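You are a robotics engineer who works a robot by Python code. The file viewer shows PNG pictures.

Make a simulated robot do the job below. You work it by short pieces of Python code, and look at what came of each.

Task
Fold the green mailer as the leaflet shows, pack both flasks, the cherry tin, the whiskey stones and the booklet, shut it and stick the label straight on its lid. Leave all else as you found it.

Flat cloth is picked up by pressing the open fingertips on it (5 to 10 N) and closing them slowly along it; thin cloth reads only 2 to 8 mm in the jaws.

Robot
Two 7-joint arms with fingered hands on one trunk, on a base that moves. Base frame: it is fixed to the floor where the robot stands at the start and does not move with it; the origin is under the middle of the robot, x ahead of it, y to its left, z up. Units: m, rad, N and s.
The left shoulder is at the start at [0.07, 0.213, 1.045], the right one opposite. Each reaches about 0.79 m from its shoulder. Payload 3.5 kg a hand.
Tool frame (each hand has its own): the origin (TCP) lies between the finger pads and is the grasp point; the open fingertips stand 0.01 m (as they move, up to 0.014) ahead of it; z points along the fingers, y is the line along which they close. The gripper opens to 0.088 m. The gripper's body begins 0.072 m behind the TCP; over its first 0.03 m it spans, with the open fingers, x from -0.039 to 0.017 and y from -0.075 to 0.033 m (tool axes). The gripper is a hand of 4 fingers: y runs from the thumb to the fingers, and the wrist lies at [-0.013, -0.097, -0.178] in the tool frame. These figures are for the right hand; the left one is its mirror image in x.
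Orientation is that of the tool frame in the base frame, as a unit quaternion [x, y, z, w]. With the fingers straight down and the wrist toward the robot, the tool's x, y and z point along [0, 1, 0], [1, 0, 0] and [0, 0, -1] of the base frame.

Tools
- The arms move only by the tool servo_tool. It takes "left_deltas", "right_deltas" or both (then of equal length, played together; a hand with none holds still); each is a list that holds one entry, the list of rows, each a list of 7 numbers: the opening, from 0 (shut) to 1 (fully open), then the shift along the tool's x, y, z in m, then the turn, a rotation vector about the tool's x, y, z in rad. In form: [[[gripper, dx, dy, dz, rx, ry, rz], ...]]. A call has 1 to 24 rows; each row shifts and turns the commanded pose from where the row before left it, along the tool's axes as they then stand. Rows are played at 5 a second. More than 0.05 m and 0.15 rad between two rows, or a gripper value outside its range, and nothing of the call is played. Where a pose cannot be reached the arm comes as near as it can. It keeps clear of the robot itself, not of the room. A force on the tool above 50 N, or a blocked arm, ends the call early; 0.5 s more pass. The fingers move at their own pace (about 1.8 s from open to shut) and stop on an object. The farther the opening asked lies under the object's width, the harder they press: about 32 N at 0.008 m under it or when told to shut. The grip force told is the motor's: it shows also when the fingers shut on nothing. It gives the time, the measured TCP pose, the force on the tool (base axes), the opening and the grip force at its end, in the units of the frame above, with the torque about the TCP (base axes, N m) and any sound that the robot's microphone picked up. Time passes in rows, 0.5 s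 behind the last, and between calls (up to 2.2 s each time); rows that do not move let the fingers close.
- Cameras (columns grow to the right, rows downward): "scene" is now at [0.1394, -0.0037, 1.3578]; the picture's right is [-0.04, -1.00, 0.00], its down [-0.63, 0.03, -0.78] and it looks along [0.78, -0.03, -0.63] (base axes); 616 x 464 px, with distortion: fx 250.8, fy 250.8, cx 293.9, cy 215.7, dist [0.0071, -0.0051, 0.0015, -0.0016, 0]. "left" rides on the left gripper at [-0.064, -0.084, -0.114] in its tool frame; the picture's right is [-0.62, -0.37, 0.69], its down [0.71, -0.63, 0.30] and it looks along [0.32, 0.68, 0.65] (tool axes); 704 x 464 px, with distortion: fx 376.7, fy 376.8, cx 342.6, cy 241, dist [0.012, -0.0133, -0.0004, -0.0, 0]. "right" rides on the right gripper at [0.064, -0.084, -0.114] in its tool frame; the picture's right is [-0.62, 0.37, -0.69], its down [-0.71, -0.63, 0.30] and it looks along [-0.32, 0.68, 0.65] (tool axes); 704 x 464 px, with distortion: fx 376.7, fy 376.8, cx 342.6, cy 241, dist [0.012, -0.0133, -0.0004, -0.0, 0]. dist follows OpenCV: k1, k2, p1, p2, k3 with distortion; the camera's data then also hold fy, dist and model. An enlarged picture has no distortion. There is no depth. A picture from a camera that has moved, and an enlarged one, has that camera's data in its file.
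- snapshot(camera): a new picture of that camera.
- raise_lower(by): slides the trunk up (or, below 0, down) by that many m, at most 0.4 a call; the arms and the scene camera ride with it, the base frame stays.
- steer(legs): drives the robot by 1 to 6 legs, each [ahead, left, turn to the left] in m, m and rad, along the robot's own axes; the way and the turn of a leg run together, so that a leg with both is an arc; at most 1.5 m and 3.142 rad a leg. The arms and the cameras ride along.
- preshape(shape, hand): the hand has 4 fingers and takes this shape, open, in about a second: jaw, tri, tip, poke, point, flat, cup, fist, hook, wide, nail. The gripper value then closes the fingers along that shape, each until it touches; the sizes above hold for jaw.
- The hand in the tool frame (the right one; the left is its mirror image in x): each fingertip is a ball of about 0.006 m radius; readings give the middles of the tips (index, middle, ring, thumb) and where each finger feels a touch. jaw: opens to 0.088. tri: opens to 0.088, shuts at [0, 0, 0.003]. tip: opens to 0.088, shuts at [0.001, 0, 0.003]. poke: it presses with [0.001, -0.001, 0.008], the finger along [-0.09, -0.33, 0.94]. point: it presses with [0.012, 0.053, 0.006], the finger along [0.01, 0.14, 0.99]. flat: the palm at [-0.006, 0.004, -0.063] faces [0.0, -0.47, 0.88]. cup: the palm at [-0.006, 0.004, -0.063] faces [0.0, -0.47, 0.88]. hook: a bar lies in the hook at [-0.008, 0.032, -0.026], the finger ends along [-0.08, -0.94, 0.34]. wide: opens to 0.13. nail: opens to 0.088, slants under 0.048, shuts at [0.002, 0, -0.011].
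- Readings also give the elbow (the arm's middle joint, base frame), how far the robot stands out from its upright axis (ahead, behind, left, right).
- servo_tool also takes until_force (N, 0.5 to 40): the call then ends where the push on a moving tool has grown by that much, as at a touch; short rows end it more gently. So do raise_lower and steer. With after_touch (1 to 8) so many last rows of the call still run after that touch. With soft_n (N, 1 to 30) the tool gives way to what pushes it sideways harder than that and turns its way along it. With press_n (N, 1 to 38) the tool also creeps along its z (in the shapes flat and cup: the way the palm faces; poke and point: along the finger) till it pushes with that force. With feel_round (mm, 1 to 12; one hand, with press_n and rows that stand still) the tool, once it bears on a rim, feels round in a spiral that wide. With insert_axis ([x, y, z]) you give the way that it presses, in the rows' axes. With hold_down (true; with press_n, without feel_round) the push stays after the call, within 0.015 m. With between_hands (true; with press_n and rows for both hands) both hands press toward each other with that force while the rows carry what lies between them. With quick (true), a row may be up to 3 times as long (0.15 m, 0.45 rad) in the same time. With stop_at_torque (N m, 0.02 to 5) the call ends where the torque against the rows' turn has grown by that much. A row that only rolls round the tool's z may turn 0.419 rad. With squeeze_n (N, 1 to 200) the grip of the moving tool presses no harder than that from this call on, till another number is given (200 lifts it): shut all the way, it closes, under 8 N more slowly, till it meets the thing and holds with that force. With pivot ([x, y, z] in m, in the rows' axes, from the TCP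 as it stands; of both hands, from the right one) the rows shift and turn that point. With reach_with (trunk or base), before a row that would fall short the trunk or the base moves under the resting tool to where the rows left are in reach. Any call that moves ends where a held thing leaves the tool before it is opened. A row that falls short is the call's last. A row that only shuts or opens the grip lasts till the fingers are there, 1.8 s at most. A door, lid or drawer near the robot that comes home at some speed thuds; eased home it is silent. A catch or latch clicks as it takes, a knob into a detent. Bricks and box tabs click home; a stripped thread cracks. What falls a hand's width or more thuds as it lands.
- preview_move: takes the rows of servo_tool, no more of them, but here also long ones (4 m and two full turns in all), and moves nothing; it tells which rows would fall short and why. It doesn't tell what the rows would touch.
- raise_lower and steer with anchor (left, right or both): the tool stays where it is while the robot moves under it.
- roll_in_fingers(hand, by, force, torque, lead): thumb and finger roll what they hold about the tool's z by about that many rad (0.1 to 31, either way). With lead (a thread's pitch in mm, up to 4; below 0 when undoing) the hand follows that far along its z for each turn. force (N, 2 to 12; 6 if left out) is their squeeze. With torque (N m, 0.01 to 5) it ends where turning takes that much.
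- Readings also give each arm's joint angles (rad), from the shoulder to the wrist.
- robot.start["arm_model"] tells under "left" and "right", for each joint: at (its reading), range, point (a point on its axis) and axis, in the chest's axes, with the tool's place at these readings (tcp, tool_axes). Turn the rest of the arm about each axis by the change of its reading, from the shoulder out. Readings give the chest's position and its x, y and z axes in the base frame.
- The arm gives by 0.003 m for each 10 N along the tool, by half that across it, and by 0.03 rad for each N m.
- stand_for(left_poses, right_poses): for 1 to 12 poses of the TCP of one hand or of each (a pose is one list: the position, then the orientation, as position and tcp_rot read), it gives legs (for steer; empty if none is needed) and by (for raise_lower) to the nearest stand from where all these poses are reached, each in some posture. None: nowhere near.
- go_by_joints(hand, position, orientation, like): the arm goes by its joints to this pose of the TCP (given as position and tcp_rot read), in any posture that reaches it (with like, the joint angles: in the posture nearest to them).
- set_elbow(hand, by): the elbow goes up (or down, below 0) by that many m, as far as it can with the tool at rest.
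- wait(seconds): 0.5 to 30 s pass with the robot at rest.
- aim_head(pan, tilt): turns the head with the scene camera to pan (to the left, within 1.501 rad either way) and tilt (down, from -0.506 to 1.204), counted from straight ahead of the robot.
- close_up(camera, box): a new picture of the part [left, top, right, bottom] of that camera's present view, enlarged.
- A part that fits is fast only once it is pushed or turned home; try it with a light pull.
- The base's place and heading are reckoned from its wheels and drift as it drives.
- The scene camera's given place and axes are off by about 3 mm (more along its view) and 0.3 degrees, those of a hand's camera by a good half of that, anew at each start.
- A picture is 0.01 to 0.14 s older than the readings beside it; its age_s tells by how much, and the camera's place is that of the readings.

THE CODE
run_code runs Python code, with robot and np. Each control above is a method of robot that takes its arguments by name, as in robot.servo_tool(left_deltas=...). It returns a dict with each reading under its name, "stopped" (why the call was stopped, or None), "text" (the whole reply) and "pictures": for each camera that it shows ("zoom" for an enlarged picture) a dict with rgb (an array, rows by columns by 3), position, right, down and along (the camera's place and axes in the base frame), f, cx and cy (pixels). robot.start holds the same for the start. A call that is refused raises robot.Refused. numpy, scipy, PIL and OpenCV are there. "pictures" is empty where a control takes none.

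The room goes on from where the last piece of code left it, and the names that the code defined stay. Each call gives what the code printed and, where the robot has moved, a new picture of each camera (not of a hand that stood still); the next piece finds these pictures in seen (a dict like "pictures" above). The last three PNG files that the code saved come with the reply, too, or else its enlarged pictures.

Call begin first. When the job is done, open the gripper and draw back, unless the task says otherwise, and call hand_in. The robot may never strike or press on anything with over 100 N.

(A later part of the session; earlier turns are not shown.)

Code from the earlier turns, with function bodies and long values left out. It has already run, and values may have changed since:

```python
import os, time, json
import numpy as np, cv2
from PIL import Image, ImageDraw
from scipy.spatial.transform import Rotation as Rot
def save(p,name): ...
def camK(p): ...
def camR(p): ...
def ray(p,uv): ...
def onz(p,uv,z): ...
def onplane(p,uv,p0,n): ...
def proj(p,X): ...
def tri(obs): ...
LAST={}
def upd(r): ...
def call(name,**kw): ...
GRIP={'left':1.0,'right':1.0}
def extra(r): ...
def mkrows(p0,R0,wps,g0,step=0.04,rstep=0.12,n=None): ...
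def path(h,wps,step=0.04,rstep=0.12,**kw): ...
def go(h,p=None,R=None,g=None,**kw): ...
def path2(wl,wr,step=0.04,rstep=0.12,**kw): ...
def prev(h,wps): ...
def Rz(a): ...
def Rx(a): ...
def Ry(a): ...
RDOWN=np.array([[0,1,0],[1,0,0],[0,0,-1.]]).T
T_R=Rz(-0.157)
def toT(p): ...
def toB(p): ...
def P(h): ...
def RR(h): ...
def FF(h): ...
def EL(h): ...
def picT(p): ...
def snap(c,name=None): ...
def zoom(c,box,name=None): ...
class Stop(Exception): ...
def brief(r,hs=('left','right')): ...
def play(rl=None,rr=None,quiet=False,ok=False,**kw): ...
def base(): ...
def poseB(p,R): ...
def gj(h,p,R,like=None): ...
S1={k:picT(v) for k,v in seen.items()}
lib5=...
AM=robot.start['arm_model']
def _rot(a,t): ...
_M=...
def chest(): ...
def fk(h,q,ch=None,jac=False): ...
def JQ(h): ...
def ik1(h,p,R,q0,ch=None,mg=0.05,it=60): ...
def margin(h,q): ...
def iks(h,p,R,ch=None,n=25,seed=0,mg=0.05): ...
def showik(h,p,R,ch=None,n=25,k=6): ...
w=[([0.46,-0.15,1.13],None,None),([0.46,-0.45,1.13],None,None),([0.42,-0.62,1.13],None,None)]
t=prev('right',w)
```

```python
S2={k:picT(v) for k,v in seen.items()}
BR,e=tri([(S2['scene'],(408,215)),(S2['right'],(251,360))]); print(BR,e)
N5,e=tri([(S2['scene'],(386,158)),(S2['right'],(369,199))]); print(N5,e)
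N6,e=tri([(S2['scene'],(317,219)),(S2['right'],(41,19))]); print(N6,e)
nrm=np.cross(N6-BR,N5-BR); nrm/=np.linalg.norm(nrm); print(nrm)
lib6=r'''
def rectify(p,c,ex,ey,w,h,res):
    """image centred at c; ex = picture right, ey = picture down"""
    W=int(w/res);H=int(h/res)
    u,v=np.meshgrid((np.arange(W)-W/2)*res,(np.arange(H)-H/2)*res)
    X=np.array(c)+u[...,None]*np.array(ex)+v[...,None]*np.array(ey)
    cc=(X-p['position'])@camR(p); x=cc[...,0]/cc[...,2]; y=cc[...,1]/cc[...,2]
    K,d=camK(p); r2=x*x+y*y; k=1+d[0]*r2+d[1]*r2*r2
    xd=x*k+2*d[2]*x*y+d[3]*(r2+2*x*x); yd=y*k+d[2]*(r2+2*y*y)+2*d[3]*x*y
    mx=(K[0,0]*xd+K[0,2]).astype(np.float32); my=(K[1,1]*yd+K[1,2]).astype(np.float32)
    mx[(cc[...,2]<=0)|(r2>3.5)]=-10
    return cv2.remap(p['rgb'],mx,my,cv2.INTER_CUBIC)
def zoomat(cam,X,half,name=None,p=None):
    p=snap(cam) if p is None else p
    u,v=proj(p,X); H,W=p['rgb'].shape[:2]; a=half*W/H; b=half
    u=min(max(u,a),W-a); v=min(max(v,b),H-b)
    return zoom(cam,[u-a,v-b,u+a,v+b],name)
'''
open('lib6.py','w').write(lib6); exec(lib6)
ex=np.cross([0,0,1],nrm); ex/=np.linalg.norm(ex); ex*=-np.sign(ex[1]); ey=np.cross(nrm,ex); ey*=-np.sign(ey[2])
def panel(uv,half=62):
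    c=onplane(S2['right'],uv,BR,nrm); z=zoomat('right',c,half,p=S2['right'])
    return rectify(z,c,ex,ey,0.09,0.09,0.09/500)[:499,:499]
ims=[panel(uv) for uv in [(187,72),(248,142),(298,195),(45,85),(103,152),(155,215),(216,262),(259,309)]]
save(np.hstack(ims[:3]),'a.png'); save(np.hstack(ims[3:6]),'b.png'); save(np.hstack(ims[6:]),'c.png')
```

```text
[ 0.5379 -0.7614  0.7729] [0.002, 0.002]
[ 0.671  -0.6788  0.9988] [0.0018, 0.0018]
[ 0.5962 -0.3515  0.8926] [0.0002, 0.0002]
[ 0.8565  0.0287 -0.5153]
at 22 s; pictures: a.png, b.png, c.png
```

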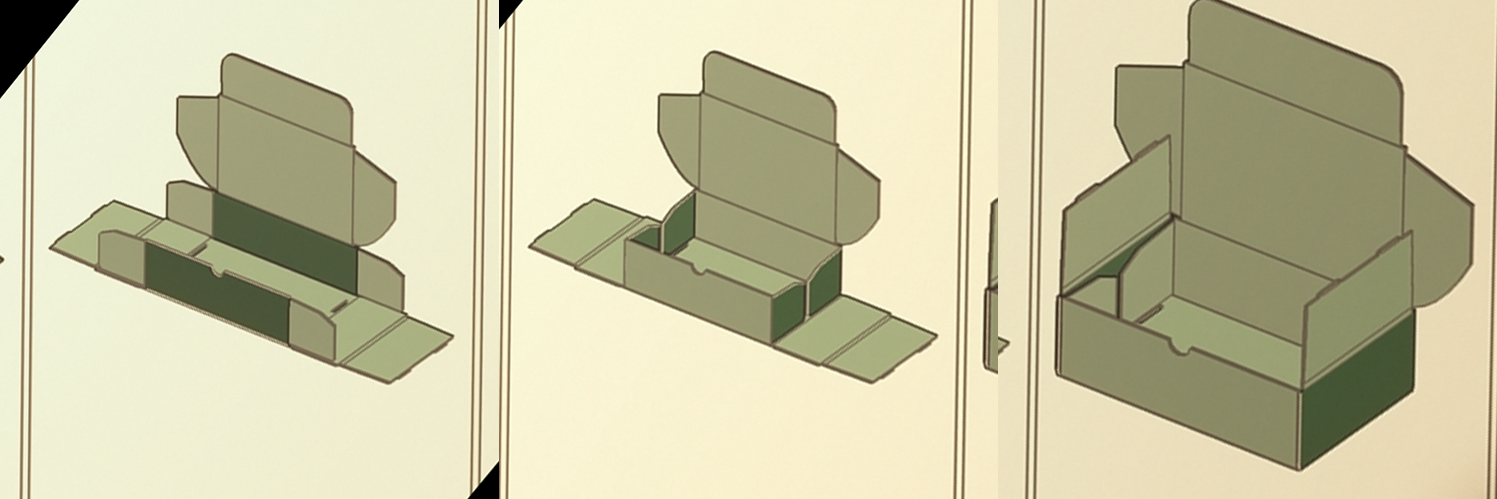

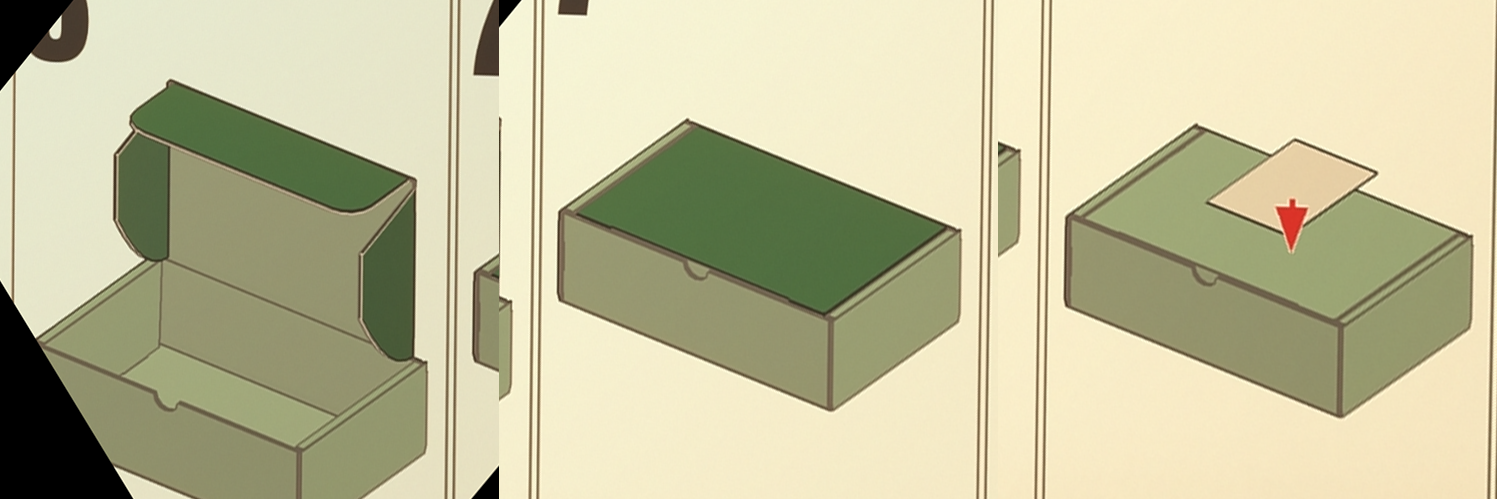

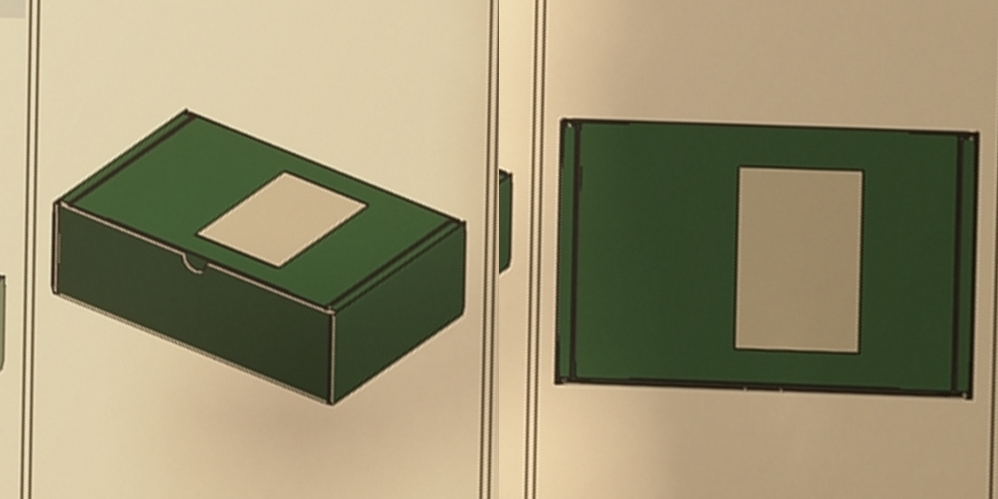

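```python
lib7=r'''
def grid(im,c,res,step=0.05,lab=True):
    im=Image.fromarray(im); d=ImageDraw.Draw(im,'RGBA'); W,H=im.size
    for x in np.arange(np.ceil((c[0]-H/2*res)/step),np.floor((c[0]+H/2*res)/step)+1)*step:
        v=H/2-(x-c[0])/res; d.line([(0,v),(W,v)],fill=(255,255,255,60)); d.text((2,v-10),'%.2f'%x,fill=(255,255,0,255))
    for y in np.arange(np.ceil((c[1]-W/2*res)/step),np.floor((c[1]+W/2*res)/step)+1)*step:
        u=W/2-(y-c[1])/res; d.line([(u,0),(u,H)],fill=(255,255,255,60)); d.text((u+2,2),'%.2f'%y,fill=(255,255,0,255))
    return np.array(im)
def top(ps,c,w,h,res,name=None,step=0.05):
    ps=ps if isinstance(ps,list) else [ps]; out=None
    for p in ps:
        im=rectify(p,c,[0,-1,0],[-1,0,0],w,h,res)
        if out is None: out=im
        else:
            m=cv2.erode((im.sum(2)>0).astype(np.uint8),np.ones((5,5)))>0; out[m]=im[m]
    if step: out=grid(out,c,res,step)
    if name: save(out,name)
    return out
'''
open('lib7.py','w').write(lib7); exec(lib7)
call('aim_head',pan=0,tilt=0.85)
sc=snap('scene')
zs=[zoomat('scene',[x,y,0.78],42,p=sc) for x in (0.95,0.75,0.55) for y in (0.35,0.12,-0.1,-0.33)]
top([sc]+zs,[0.77,0,0.778],1.0,0.7,0.0007,'a.png')
zoomat('scene',[0.93,-0.35,0.8],39,'b.png',p=sc);
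zoomat('scene',[0.88,0.35,0.8],39,'c.png',p=sc);
```

```text
at 24 s; pictures: scene, a.png, b.png, c.png
```

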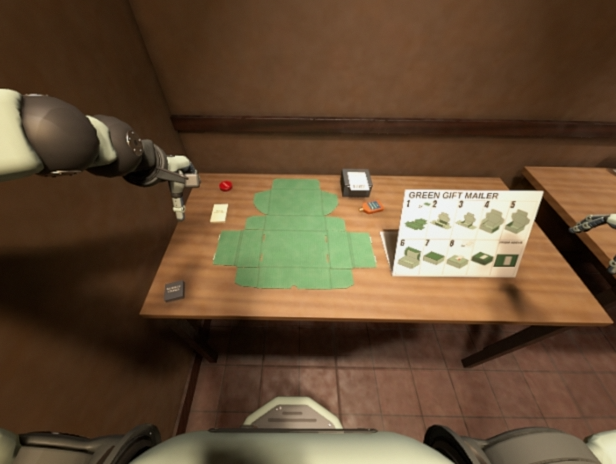

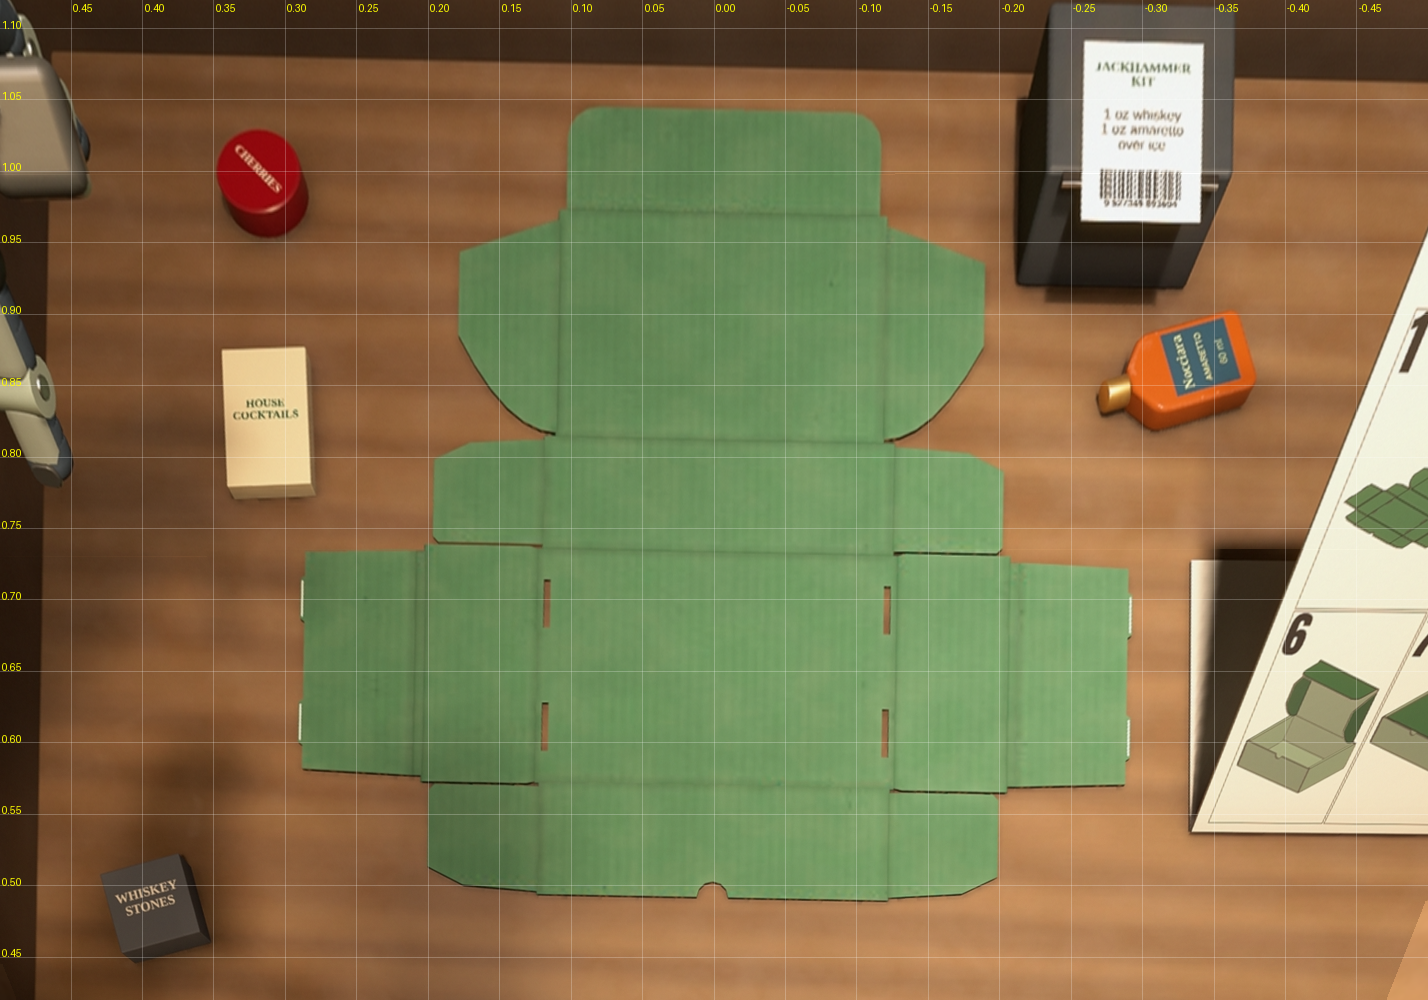

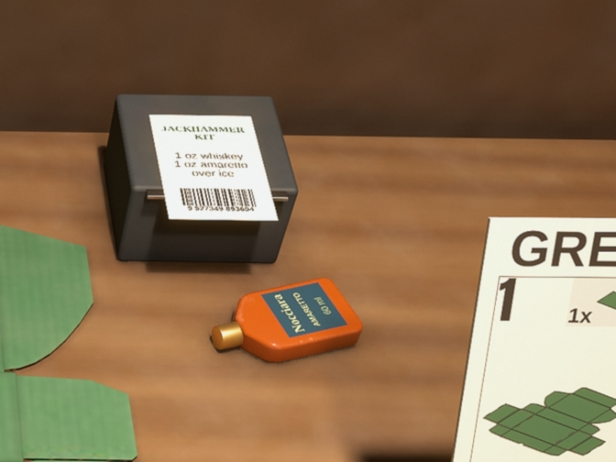

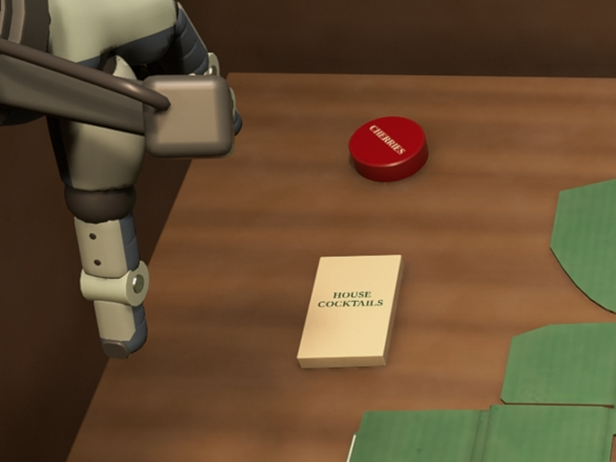

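```python
S3=sc
w=[([0.45,-0.60,1.2],None,None),([0.72,-0.55,1.2],Rz(-0.5)@RDOWN,None)]
t=prev('right',w); print(t)
if 'short' not in t: path('right',w)
```

```text
right hand would fall short: row 2 (row 2: the arm is stretched; short by 0.085 m and 0.157 rad; no clear posture reaches the last pose from here; it does with the base 0.2 m ahead and 0.0 to the left; with reach_with the robot looks for a place from which the rows are in reach)
right fingertips at the last pose, as now bent (base frame): [[1.016, -0.861, 1.197], [1.008, -0.873, 1.196], [0.999, -0.884, 1.199], [0.934, -0.805, 1.198]]
at 24 s; pictures: scene
```

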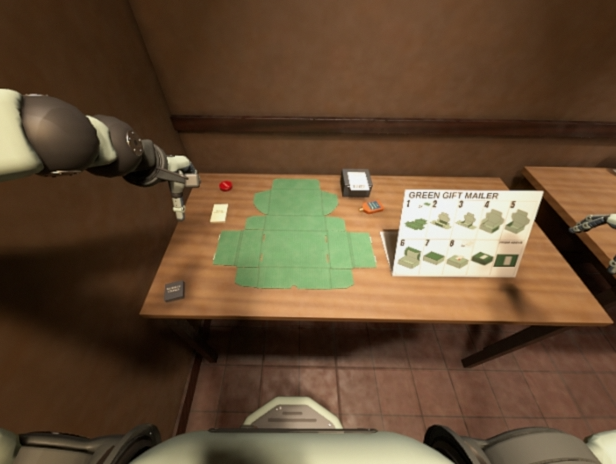

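```python
w=[([0.45,-0.58,1.2],None,None),([0.66,-0.42,1.2],Rz(-0.5)@RDOWN,None)]
t=prev('right',w); print(t)
if 'short' not in t: path('right',w)
```

```text
every row is in reach
right fingertips at the last pose, as now bent (base frame): [[0.977, -0.723, 1.197], [0.969, -0.735, 1.196], [0.96, -0.746, 1.199], [0.895, -0.667, 1.198]]
R p [ 0.6637 -0.4187  1.2003] z [-0.  0. -1.] y [ 0.88 -0.48 -0.  ] F [ 0.2  0.1 -0.3] w 0.0876 gf 0.1 el [ 0.31 -0.33  1.38]
at 26 s; pictures: scene, right
```

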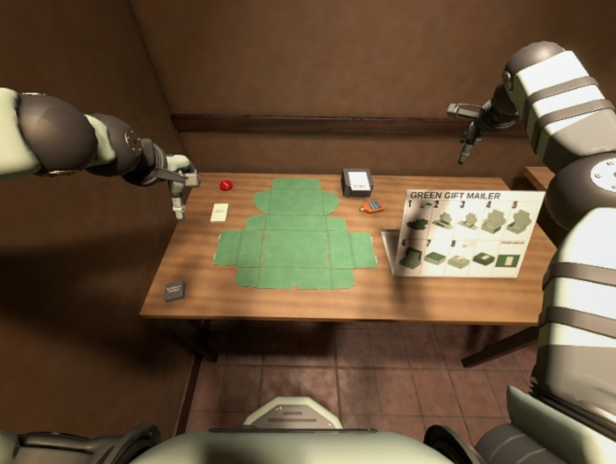

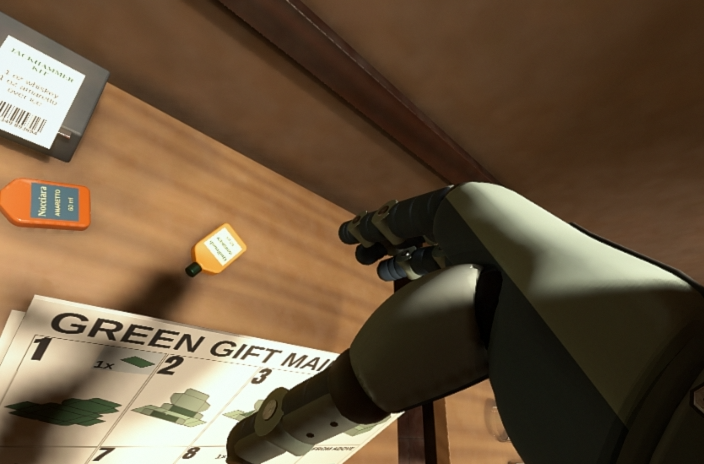

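```python
S4={k:picT(v) for k,v in seen.items()}
z1=zoom('right',[160,210,280,290]); z2=zoom('right',[0,150,140,243]); z3=zoom('right',[0,10,230,162],'b.png')
top([S4['right'],z1,z2,z3],[0.9,-0.45,0.795],0.55,0.35,0.0005,'a.png');
```

```text
at 26 s; pictures: b.png, a.png
```

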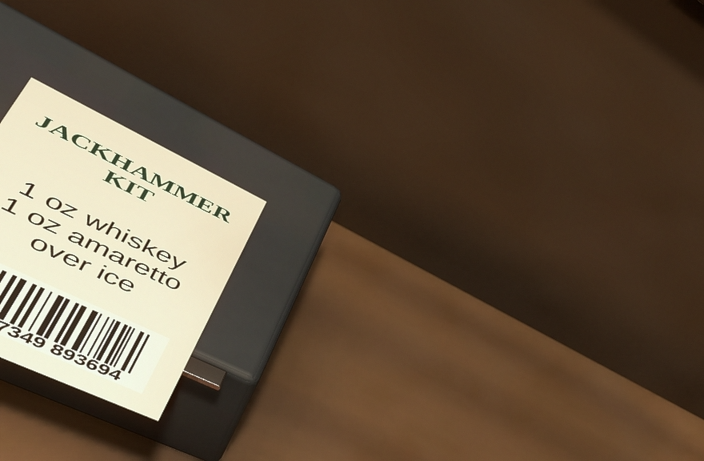

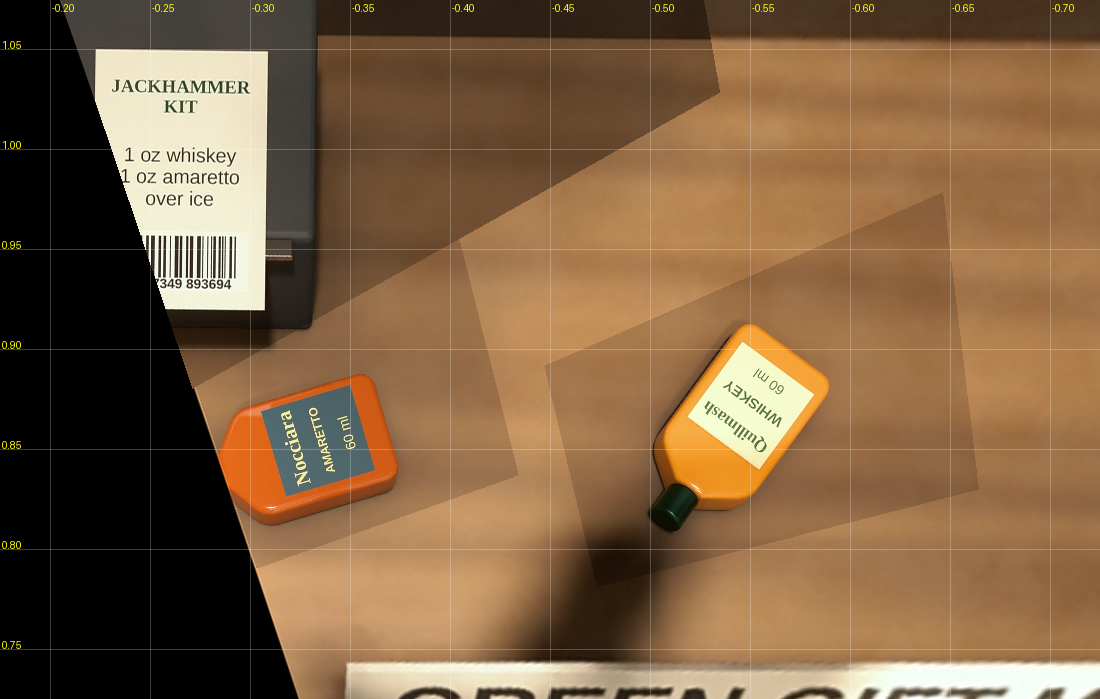

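```python
w=[([0.55,-0.25,1.2],RDOWN,None),([0.48,-0.12,1.1],Rz(1.0)@RDOWN,None),([0.45,-0.12,1.05],Rz(2.0)@RDOWN,None)]
t=prev('right',w); print(t)
if 'short' not in t: path('right',w)
print(JQ('right'))
```

```text
every row is in reach
right fingertips at the last pose, as now bent (base frame): [[0.752, -0.324, 1.045], [0.766, -0.319, 1.044], [0.779, -0.315, 1.047], [0.784, -0.418, 1.046]]
R p [ 0.4495 -0.1214  1.0471] z [ 0.  0. -1.] y [-0.42  0.91  0.  ] F [-0.1  0.7  0. ] w 0.0876 gf 0.1 el [ 0.31 -0.37  1.36]
[ 1.997  0.628  0.969  1.658  0.719 -0.819 -2.318]
at 32 s; pictures: scene, right
```

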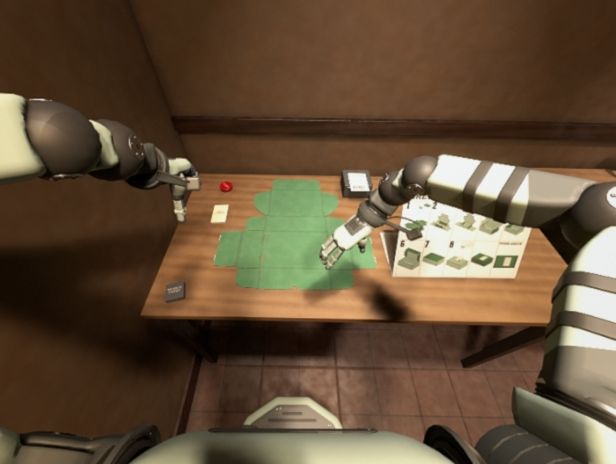

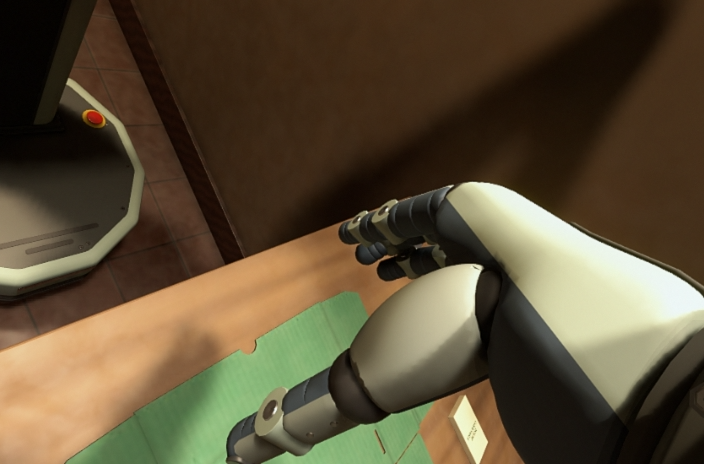

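```python
# hand with tool x facing the scene camera
cam=snap('scene')['position']; print(cam)
pt=np.array([0.50,0.0,1.16]); v=pt-cam; v/=np.linalg.norm(v)
X=-v; Y0=np.array([0,1.,0]); Z0=np.cross(X,Y0); 
a=0.55; Y=np.cos(a)*Y0-np.sin(a)*Z0; Z=np.cross(X,Y); Rs=np.array([X,Y,Z]).T; print(Rs)
w=[([0.5,-0.08,1.12],Rz(1.2)@RDOWN,None),(pt,Rs,None)]
t=prev('right',w); print(t)
if 'short' not in t: path('right',w)
```

```text
[0.131  0.0023 1.5638]
[[-0.6745  0.3859 -0.6279]
 [ 0.0042  0.8525  0.5227]
 [ 0.7382  0.3526 -0.5767]]
every row is in reach
right fingertips at the last pose, as now bent (base frame): [[0.86, -0.217, 1.179], [0.87, -0.218, 1.168], [0.881, -0.221, 1.159], [0.813, -0.296, 1.141]]
R p [0.5008 0.0001 1.1577] z [-0.63  0.52 -0.58] y [0.38 0.85 0.35] F [-0.9  0.2 -0.1] w 0.0876 gf 0.0 el [ 0.34 -0.33  1.27]
at 36 s; pictures: scene, right
```

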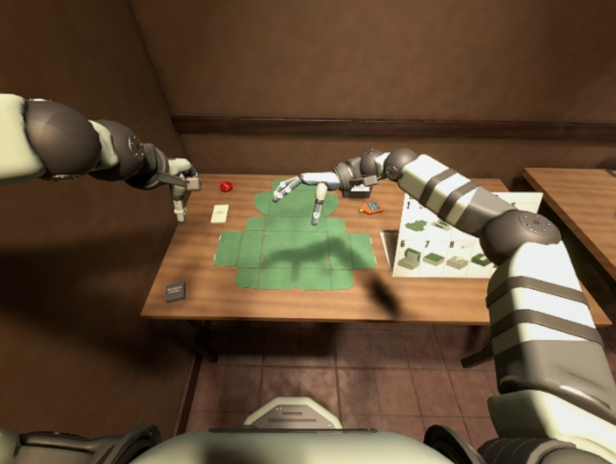

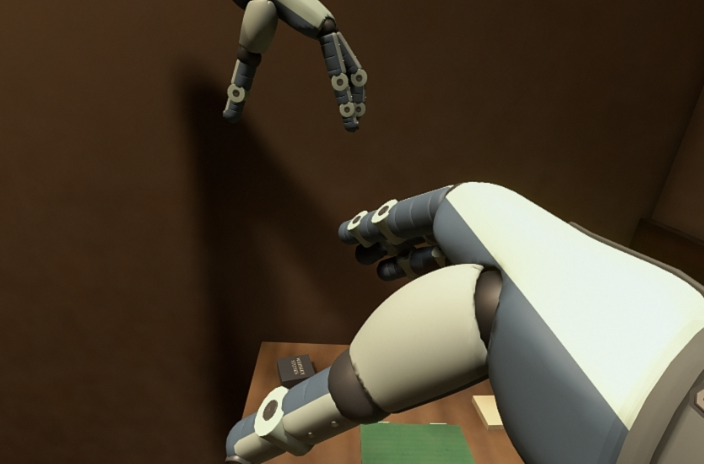

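```python
lib8=r'''
def grip(h,g,n=1,**kw):
    return play(**{('rl' if h=='left' else 'rr'):[[g,0,0,0,0,0,0]]*n},**kw)
def shape(h,s):
    r=call('preshape',shape=s,hand=h); GRIP[h]=1.0; return r
def tips(h): return P(h)+np.array(LAST[h+'_fingertips'])@RR(h).T
'''
open('lib8.py','w').write(lib8); exec(lib8)
def handpic(txt):
    R=RR('right'); c=P('right')+R@np.array([0,-0.02,-0.07]); z=zoomat('scene',c,56)
    res=0.0006; im=Image.fromarray(rectify(z,c,-R[:,1],R[:,2],0.24,0.2,res)); d=ImageDraw.Draw(im,'RGBA'); W,H=im.size
    for y in np.arange(-0.12,0.101,0.02):
        u=W/2-(y+0.02)/res; d.line([(u,0),(u,H)],fill=(255,255,0,110 if abs(y)<1e-6 else 40))
    for zz in np.arange(-0.16,0.021,0.02):
        v=H/2+(zz+0.07)/res; d.line([(0,v),(W,v)],fill=(255,255,0,110 if abs(zz)<1e-6 else 40))
    d.text((4,4),txt,fill=(255,255,255)); print(txt,LAST['right_grip_width'],LAST['right_fingertips']); return np.array(im)
ims=[]
for s,gs in [('jaw',[1,0.4,0.0]),('nail',[1,0.5,0.25,0]),('tip',[0]),('poke',[1]),('point',[1]),('flat',[1]),('hook',[1])]:
    shape('right',s)
    for g in gs:
        grip('right',g,quiet=True); ims.append(handpic(s+' %.2f'%g))
save(np.vstack([np.hstack(ims[i:i+3]) for i in (0,3)]),'a.png'); save(np.vstack([np.hstack(ims[i:i+3]) for i in (6,9)]),'b.png')
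shape('right','jaw');
```

```text
jaw 1.00 0.0876 [[0.005, 0.049, 0.0022], [-0.0083, 0.0492, 0.0031], [-0.0232, 0.0503, 0.0008], [0.0001, -0.0502, 0.0012]]
jaw 0.40 0.0333 [[0.0054, 0.0205, 0.0038], [-0.0086, 0.0245, 0.0024], [-0.0232, 0.024, -0.0001], [0.0001, -0.0199, 0.0022]]
jaw 0.00 0.0 [[0.0053, 0.0041, 0.0052], [-0.0086, 0.0038, 0.0023], [-0.0233, 0.0015, 0.0009], [-0.0006, -0.0046, 0.0034]]
nail 1.00 0.0764 [[-0.0003, 0.0493, 0.0025], [-0.0073, -0.0037, -0.0406], [-0.0206, -0.0057, -0.0462], [0.0001, -0.0498, 0.0016]]
nail 0.50 0.0433 [[-0.0002, 0.0279, -0.0108], [-0.0073, -0.0037, -0.0406], [-0.021, -0.0056, -0.0471], [0.0011, -0.0289, -0.0112]]
nail 0.25 0.0212 [[0.0022, 0.0131, -0.0117], [-0.0073, -0.0037, -0.0406], [-0.021, -0.0056, -0.0471], [0.0023, -0.015, -0.0136]]
nail 0.00 0.0003 [[0.0037, 0.0023, -0.0097], [-0.0073, -0.0037, -0.0406], [-0.0211, -0.0061, -0.0455], [0.002, -0.0061, -0.0106]]
tip 0.00 0.0 [[0.0023, 0.0028, 0.0034], [-0.0073, -0.0037, -0.0406], [-0.0209, -0.0063, -0.0473], [-0.0004, -0.0047, 0.0028]]
poke 1.00 0.0 [[0.0015, -0.0016, 0.0024], [-0.0087, -0.0032, -0.0387], [-0.0208, -0.0051, -0.0459], [0.0061, -0.0025, -0.0334]]
point 1.00 0.0809 [[0.0109, 0.0535, 0.0001], [-0.0082, -0.0063, -0.0487], [-0.021, -0.008, -0.052], [0.0151, 0.0253, -0.0222]]
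flat 1.00 0.0 [[0.0099, 0.0809, -0.0201], [-0.0085, 0.0887, -0.0163], [-0.0265, 0.0812, -0.0196], [0.0337, 0.0469, -0.0406]]
hook 1.00 0.0403 [[0.0071, 0.0276, -0.0127], [-0.0081, 0.0312, -0.0092], [-0.0236, 0.0255, -0.0133], [0.0407, 0.0414, -0.0347]]
at 60 s; pictures: scene, right, a.png, b.png
```

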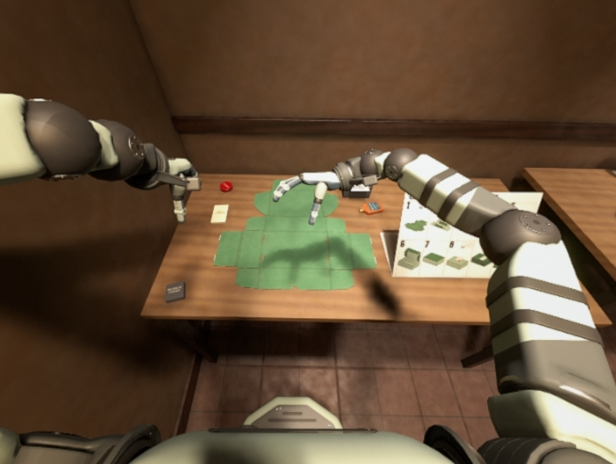

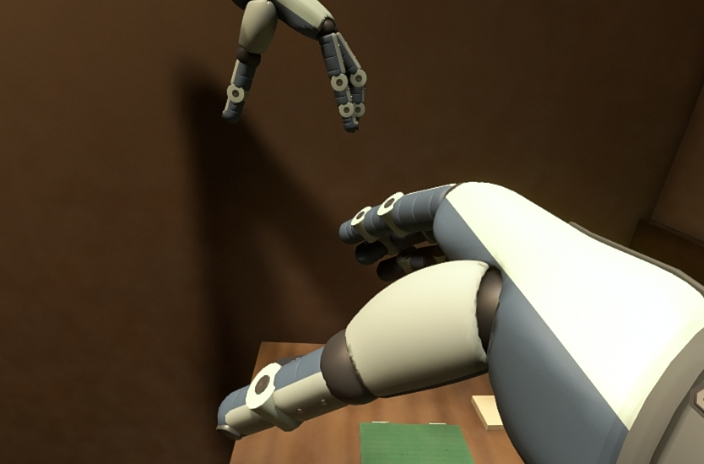

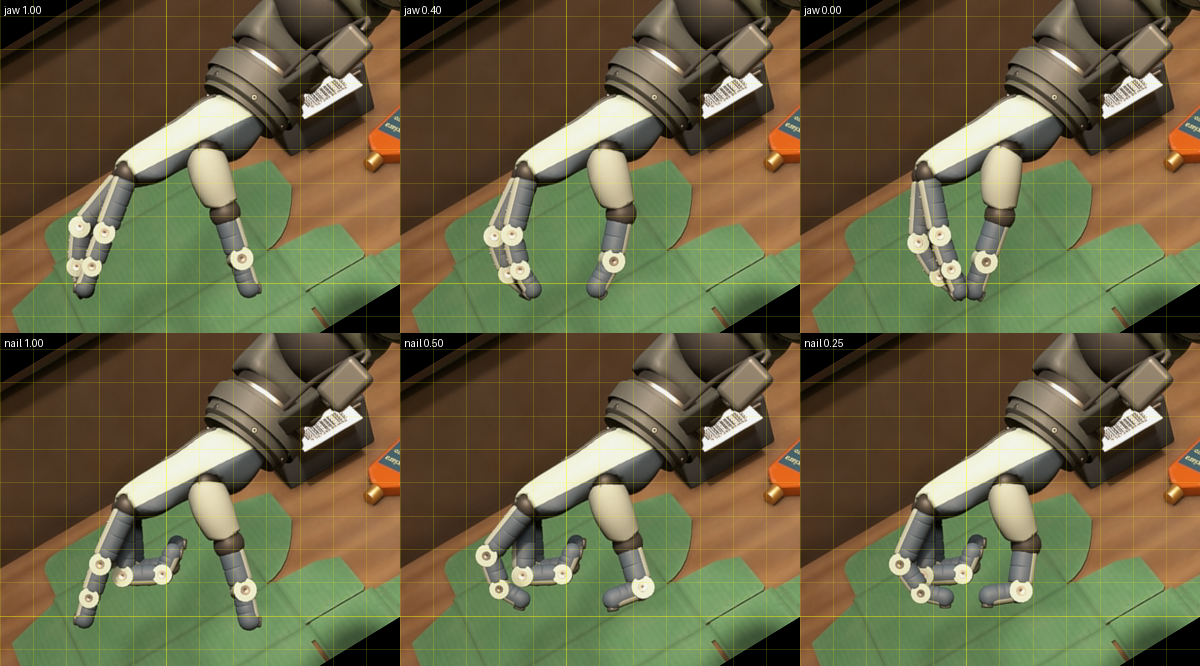

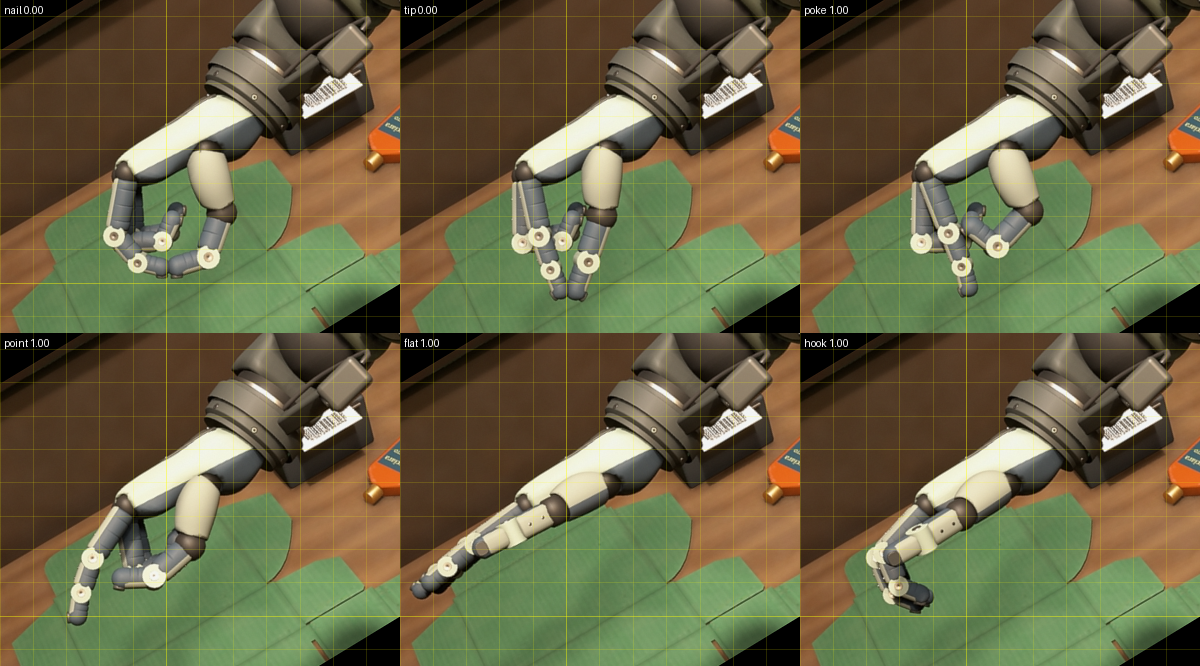

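```python
w=[([0.5,-0.10,1.14],Rz(1.0)@RDOWN,None),([0.5,-0.15,1.14],RDOWN,None)]
t=prev('right',w); print(t)
if 'short' not in t: path('right',w)
r=call('raise_lower',by=-0.2); brief(r)
print(JQ('right'),JQ('left'))
Rp=Ry(-0.6)@RDOWN
showik('right',[0.45,-0.15,0.85],Rp)
print(prev('right',[([0.47,-0.15,0.90],Rp,None),([0.45,-0.15,0.85],Rp,None)]))
```

```text
every row is in reach
right fingertips at the last pose, as now bent (base frame): [[0.863, -0.408, 1.139], [0.862, -0.422, 1.138], [0.86, -0.436, 1.141], [0.767, -0.395, 1.14]]
R p [ 0.4971 -0.1482  1.1428] z [-0. -0. -1.] y [ 1. -0. -0.] F [-0.2 -0.8  0.6] w 0.0865 gf 0.0 el [ 0.27 -0.36  1.41]
L p [0.4739 0.2089 1.0173] z [-0.  0. -1.] y [ 1. -0. -0.] F [-0.  -0.5  0.3] w 0.0876 gf 0.1 el [0.14 0.32 1.33]
R p [ 0.498  -0.1493  0.9432] z [-0. -0. -1.] y [ 1. -0. -0.] F [-0.9 -0.6  0.2] w 0.0865 gf 0.1 el [ 0.27 -0.37  1.21]
[ 2.234  0.639  1.189  2.053  1.237  0.154 -0.187] [ 2.962  0.414  0.379  2.135  0.571 -0.213 -0.166]
  none
right hand would fall short: row 2 (row 2: the arm would meet the robot's body; short by 0.048 m and 0.017 rad; another posture of the arm reaches the last pose; with reach_with the robot looks for a place from which the rows are in reach)
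right fingertips at the last pose, as now bent (base frame): [[0.809, -0.4, 0.873], [0.808, -0.414, 0.874], [0.804, -0.428, 0.877], [0.727, -0.392, 0.82]]
at 67 s; pictures: scene, right, left
```

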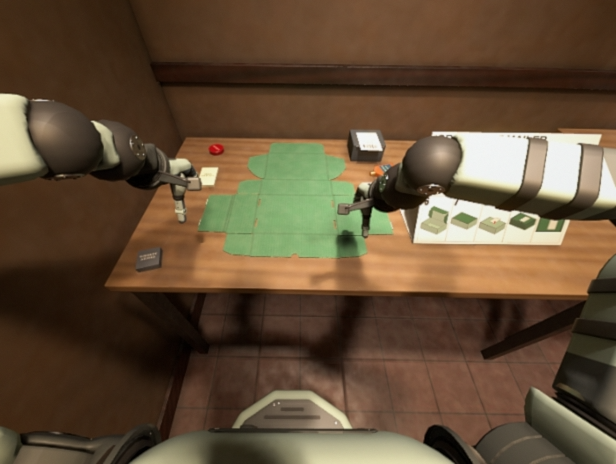

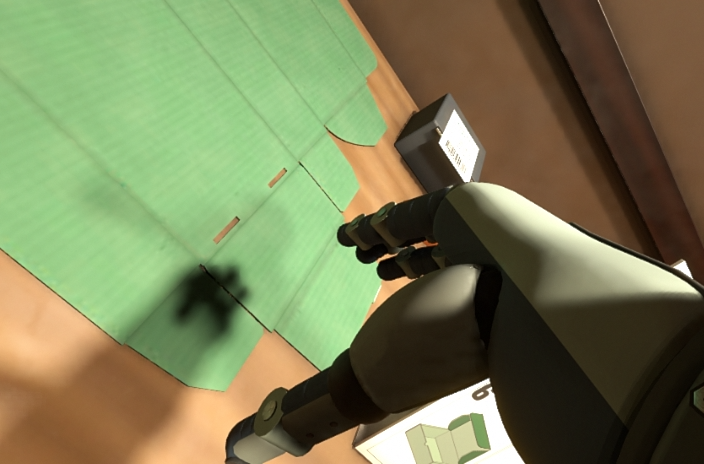

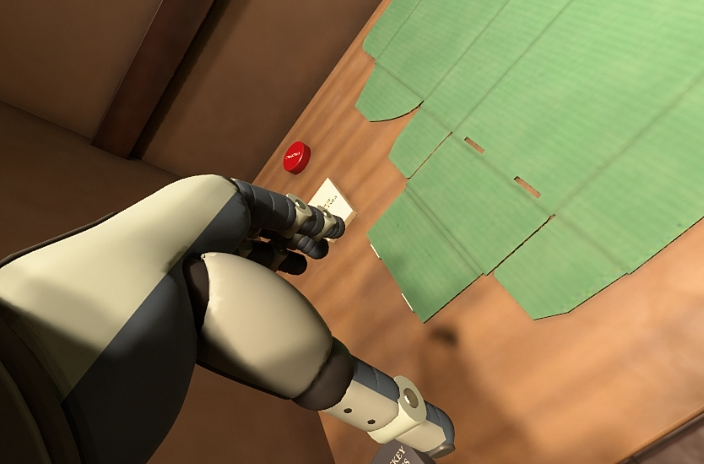

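```python
S5={k:picT(v) for k,v in seen.items()}
a=zoom('right',[110,300,290,419],'a.png'); b=zoom('left',[360,230,510,329],'b.png'); c=zoom('scene',[195,195,305,278],'c.png')
```

```text
at 67 s; pictures: a.png, b.png, c.png
```

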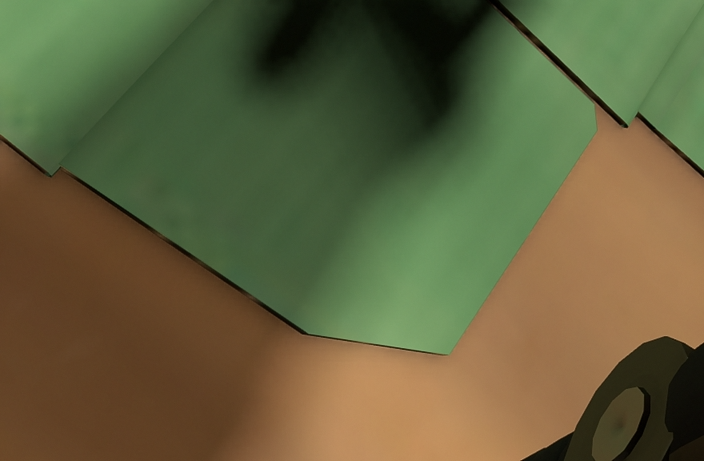

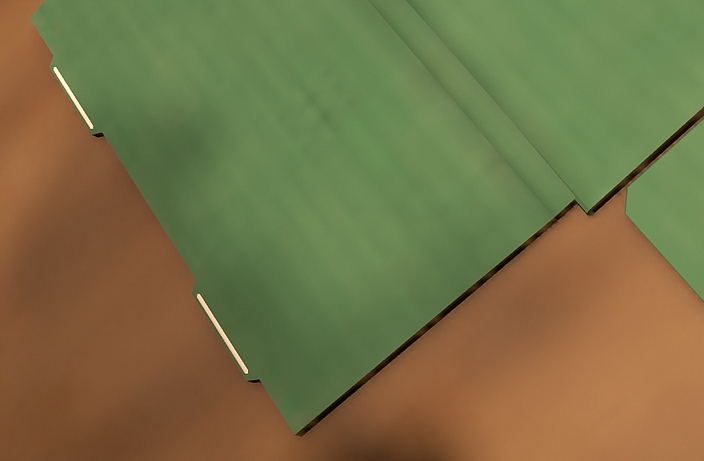

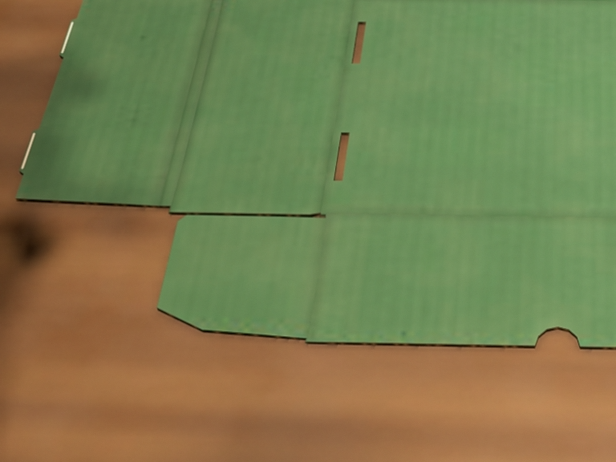

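```python
print(tri([(b,(299,433)),(c,(18,199))]))
print(tri([(b,(590,211)),(c,(171,212))]))
print(tri([(b,(627,214)),(c,(176,222))]))
zl=zoom('left',[480,150,670,325])
d=zoom('scene',[290,195,400,278])
save(np.hstack([zl['rgb'][:460],d['rgb'][:460]]),'a.png')
shape('right','poke')
go('right',[0.445,-0.2,0.83])
r=go('right',[0.445,-0.2,0.765],step=0.005,until_force=3); print(tips('right')[0])
r=call('wait',seconds=0.5); brief(r); print(tips('right')[0], r['text'])
go('right',P('right')+[0,0,0.04])
```

```text
(array([0.5783, 0.2837, 0.783 ]), [0.0002, 0.0002])
(array([0.569 , 0.201 , 0.7843]), [0.0002, 0.0002])
(array([0.5614, 0.196 , 0.7865]), [0.0009, 0.0009])
R p [ 0.4454 -0.1993  0.8287] z [-0.01 -0.   -1.  ] y [ 1.   -0.   -0.01] F [ 0.1  0.  -0.6] w 0.0 gf 0.0 el [ 0.26 -0.42  1.15]
R p [ 0.4455 -0.1985  0.7889] z [-0.01 -0.   -1.  ] y [ 1.   -0.   -0.01] F [0.1 0.3 0.1] w 0.0 gf 0.1 el [ 0.27 -0.42  1.12]
  !! stopped in row 10 (right hand): the force on the tool changed by as much as was asked; the commanded pose now lies on the row's line, as far along as the tool got []
[ 0.4455 -0.1968  0.7861]
L p [0.4739 0.2086 1.0168] z [-0.  0. -1.] y [ 1. -0. -0.] F [-0.2 -0.3 -0.6] w 0.0876 gf 0.1 el [0.14 0.32 1.33]
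R p [ 0.4455 -0.1984  0.789 ] z [-0.01 -0.   -1.  ] y [ 1.   -0.   -0.01] F [-0.2 -0.7  0.4] w 0.0 gf 0.1 el [ 0.27 -0.42  1.12]
[ 0.4455 -0.1967  0.7862] t: 73.5
left_position: [0.8467, -0.0484, 1.0168]
left_tcp_rot: [0.761, 0.649, 0.0, -0.002]
left_contact_force: [-0.3, -0.3, -0.6]
left_mean force: [-0.21, 0.09, -0.48]
left_moment: [0.0, 0.03, 0.0]
left_grip_width: 0.0876
left_grip_force: 0.1
left_shape: jaw
left_fingertips: [[-0.0053, 0.0494, 0.0023], [0.0088, 0.0496, 0.0028], [0.0237, 0.0499, 0.0005], [0.0, -0.0506, 0.0011]]
left_joint angles: [2.967, 0.414, 0.379, 2.129, 0.572, -0.223, -0.168]
left_elbow: [0.5381, 0.1149, 1.3277]
right_position: [0.755, -0.4459, 0.789]
right_tcp_rot: [0.761, 0.649, -0.004, -0.001]
right_contact_force: [-0.3, -0.7, 0.4]
right_mean force: [0.08, 0.23, -0.53]
right_moment: [0.02, 0.01, 0.0]
right_grip_width: 0.0
right_grip_force: 0.1
right_shape: poke
right_fingertips: [[0.0017, 0.0, 0.0028], [-0.008, -0.0027, -0.0398], [-0.0211, -0.005, -0.046], [0.0049, -0.0026, -0.034]]
right_joint angles: [1.93, 0.852, 0.99, 2.269, 1.026, 0.635, -0.279]
right_elbow: [0.5475, -0.6345, 1.1249]
trunk travel left (down, up): [-0.627, 0.213]
robot x, y, heading: [0.346, -0.1803, -0.157]
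stands out: [0.539, 0.265, 0.39, 0.492]
chest position: [0.3468, -0.1779, 1.0627]
chest axes: [[0.9877, -0.1564, -0.0026], [0.1564, 0.9877, 0.0003], [0.0025, -0.0007, 1.0]]
head pan, tilt: [0.002, 0.852]
stops so far: 1
R p [ 0.4455 -0.2001  0.8313] z [-0.01 -0.   -1.  ] y [ 1.   -0.   -0.01] F [-0.9 -0.7  0. ] w 0.0 gf 0.1 el [ 0.26 -0.42  1.15]
at 74 s; pictures: scene, right, a.png
```

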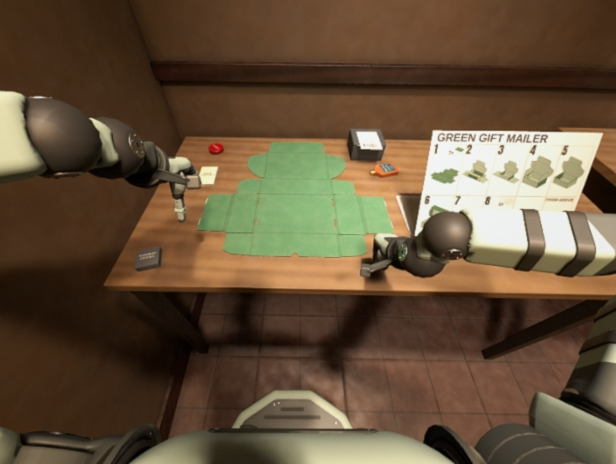

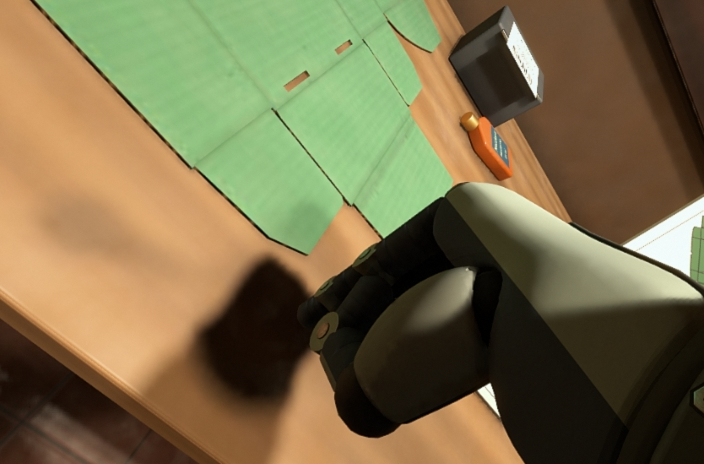

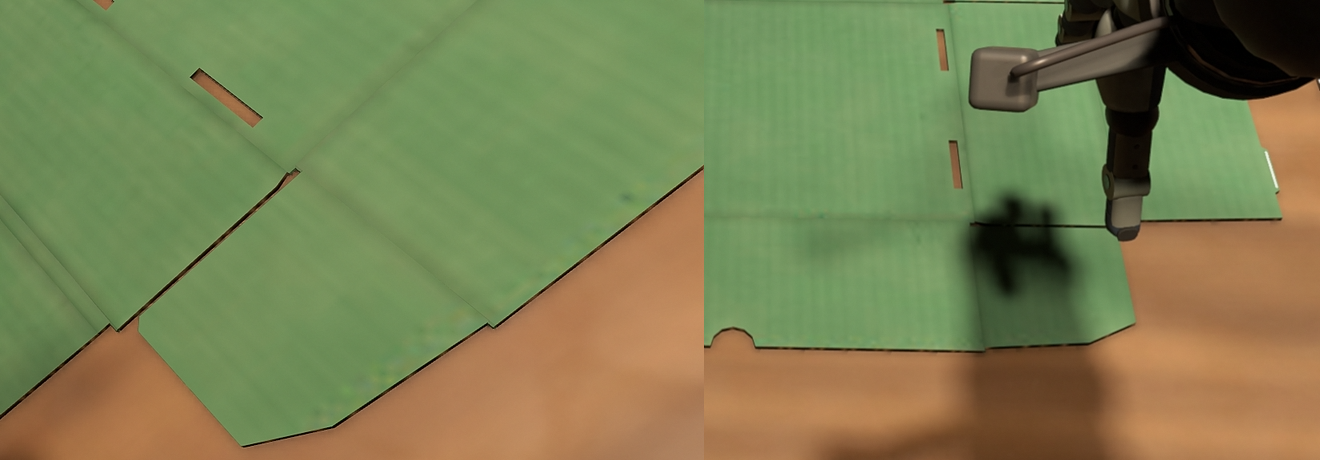

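```python
S6={k:picT(v) for k,v in seen.items()}
a2=zoom('right',[170,140,360,265],'a.png'); b2=zoom('right',[20,0,200,119],'b.png'); c2=zoom('right',[330,0,490,105],'c.png')
print(tri([(a,(52,176)),(d,(985-704,351))]))
print(tri([(a,(448,354)),(d,(1134-704,324))]))
```

```text
(array([ 0.484 , -0.1215,  0.7873]), [0.0009, 0.0009])
(array([ 0.5002, -0.1963,  0.7872]), [0.0015, 0.0015])
at 74 s; pictures: a.png, b.png, c.png
```

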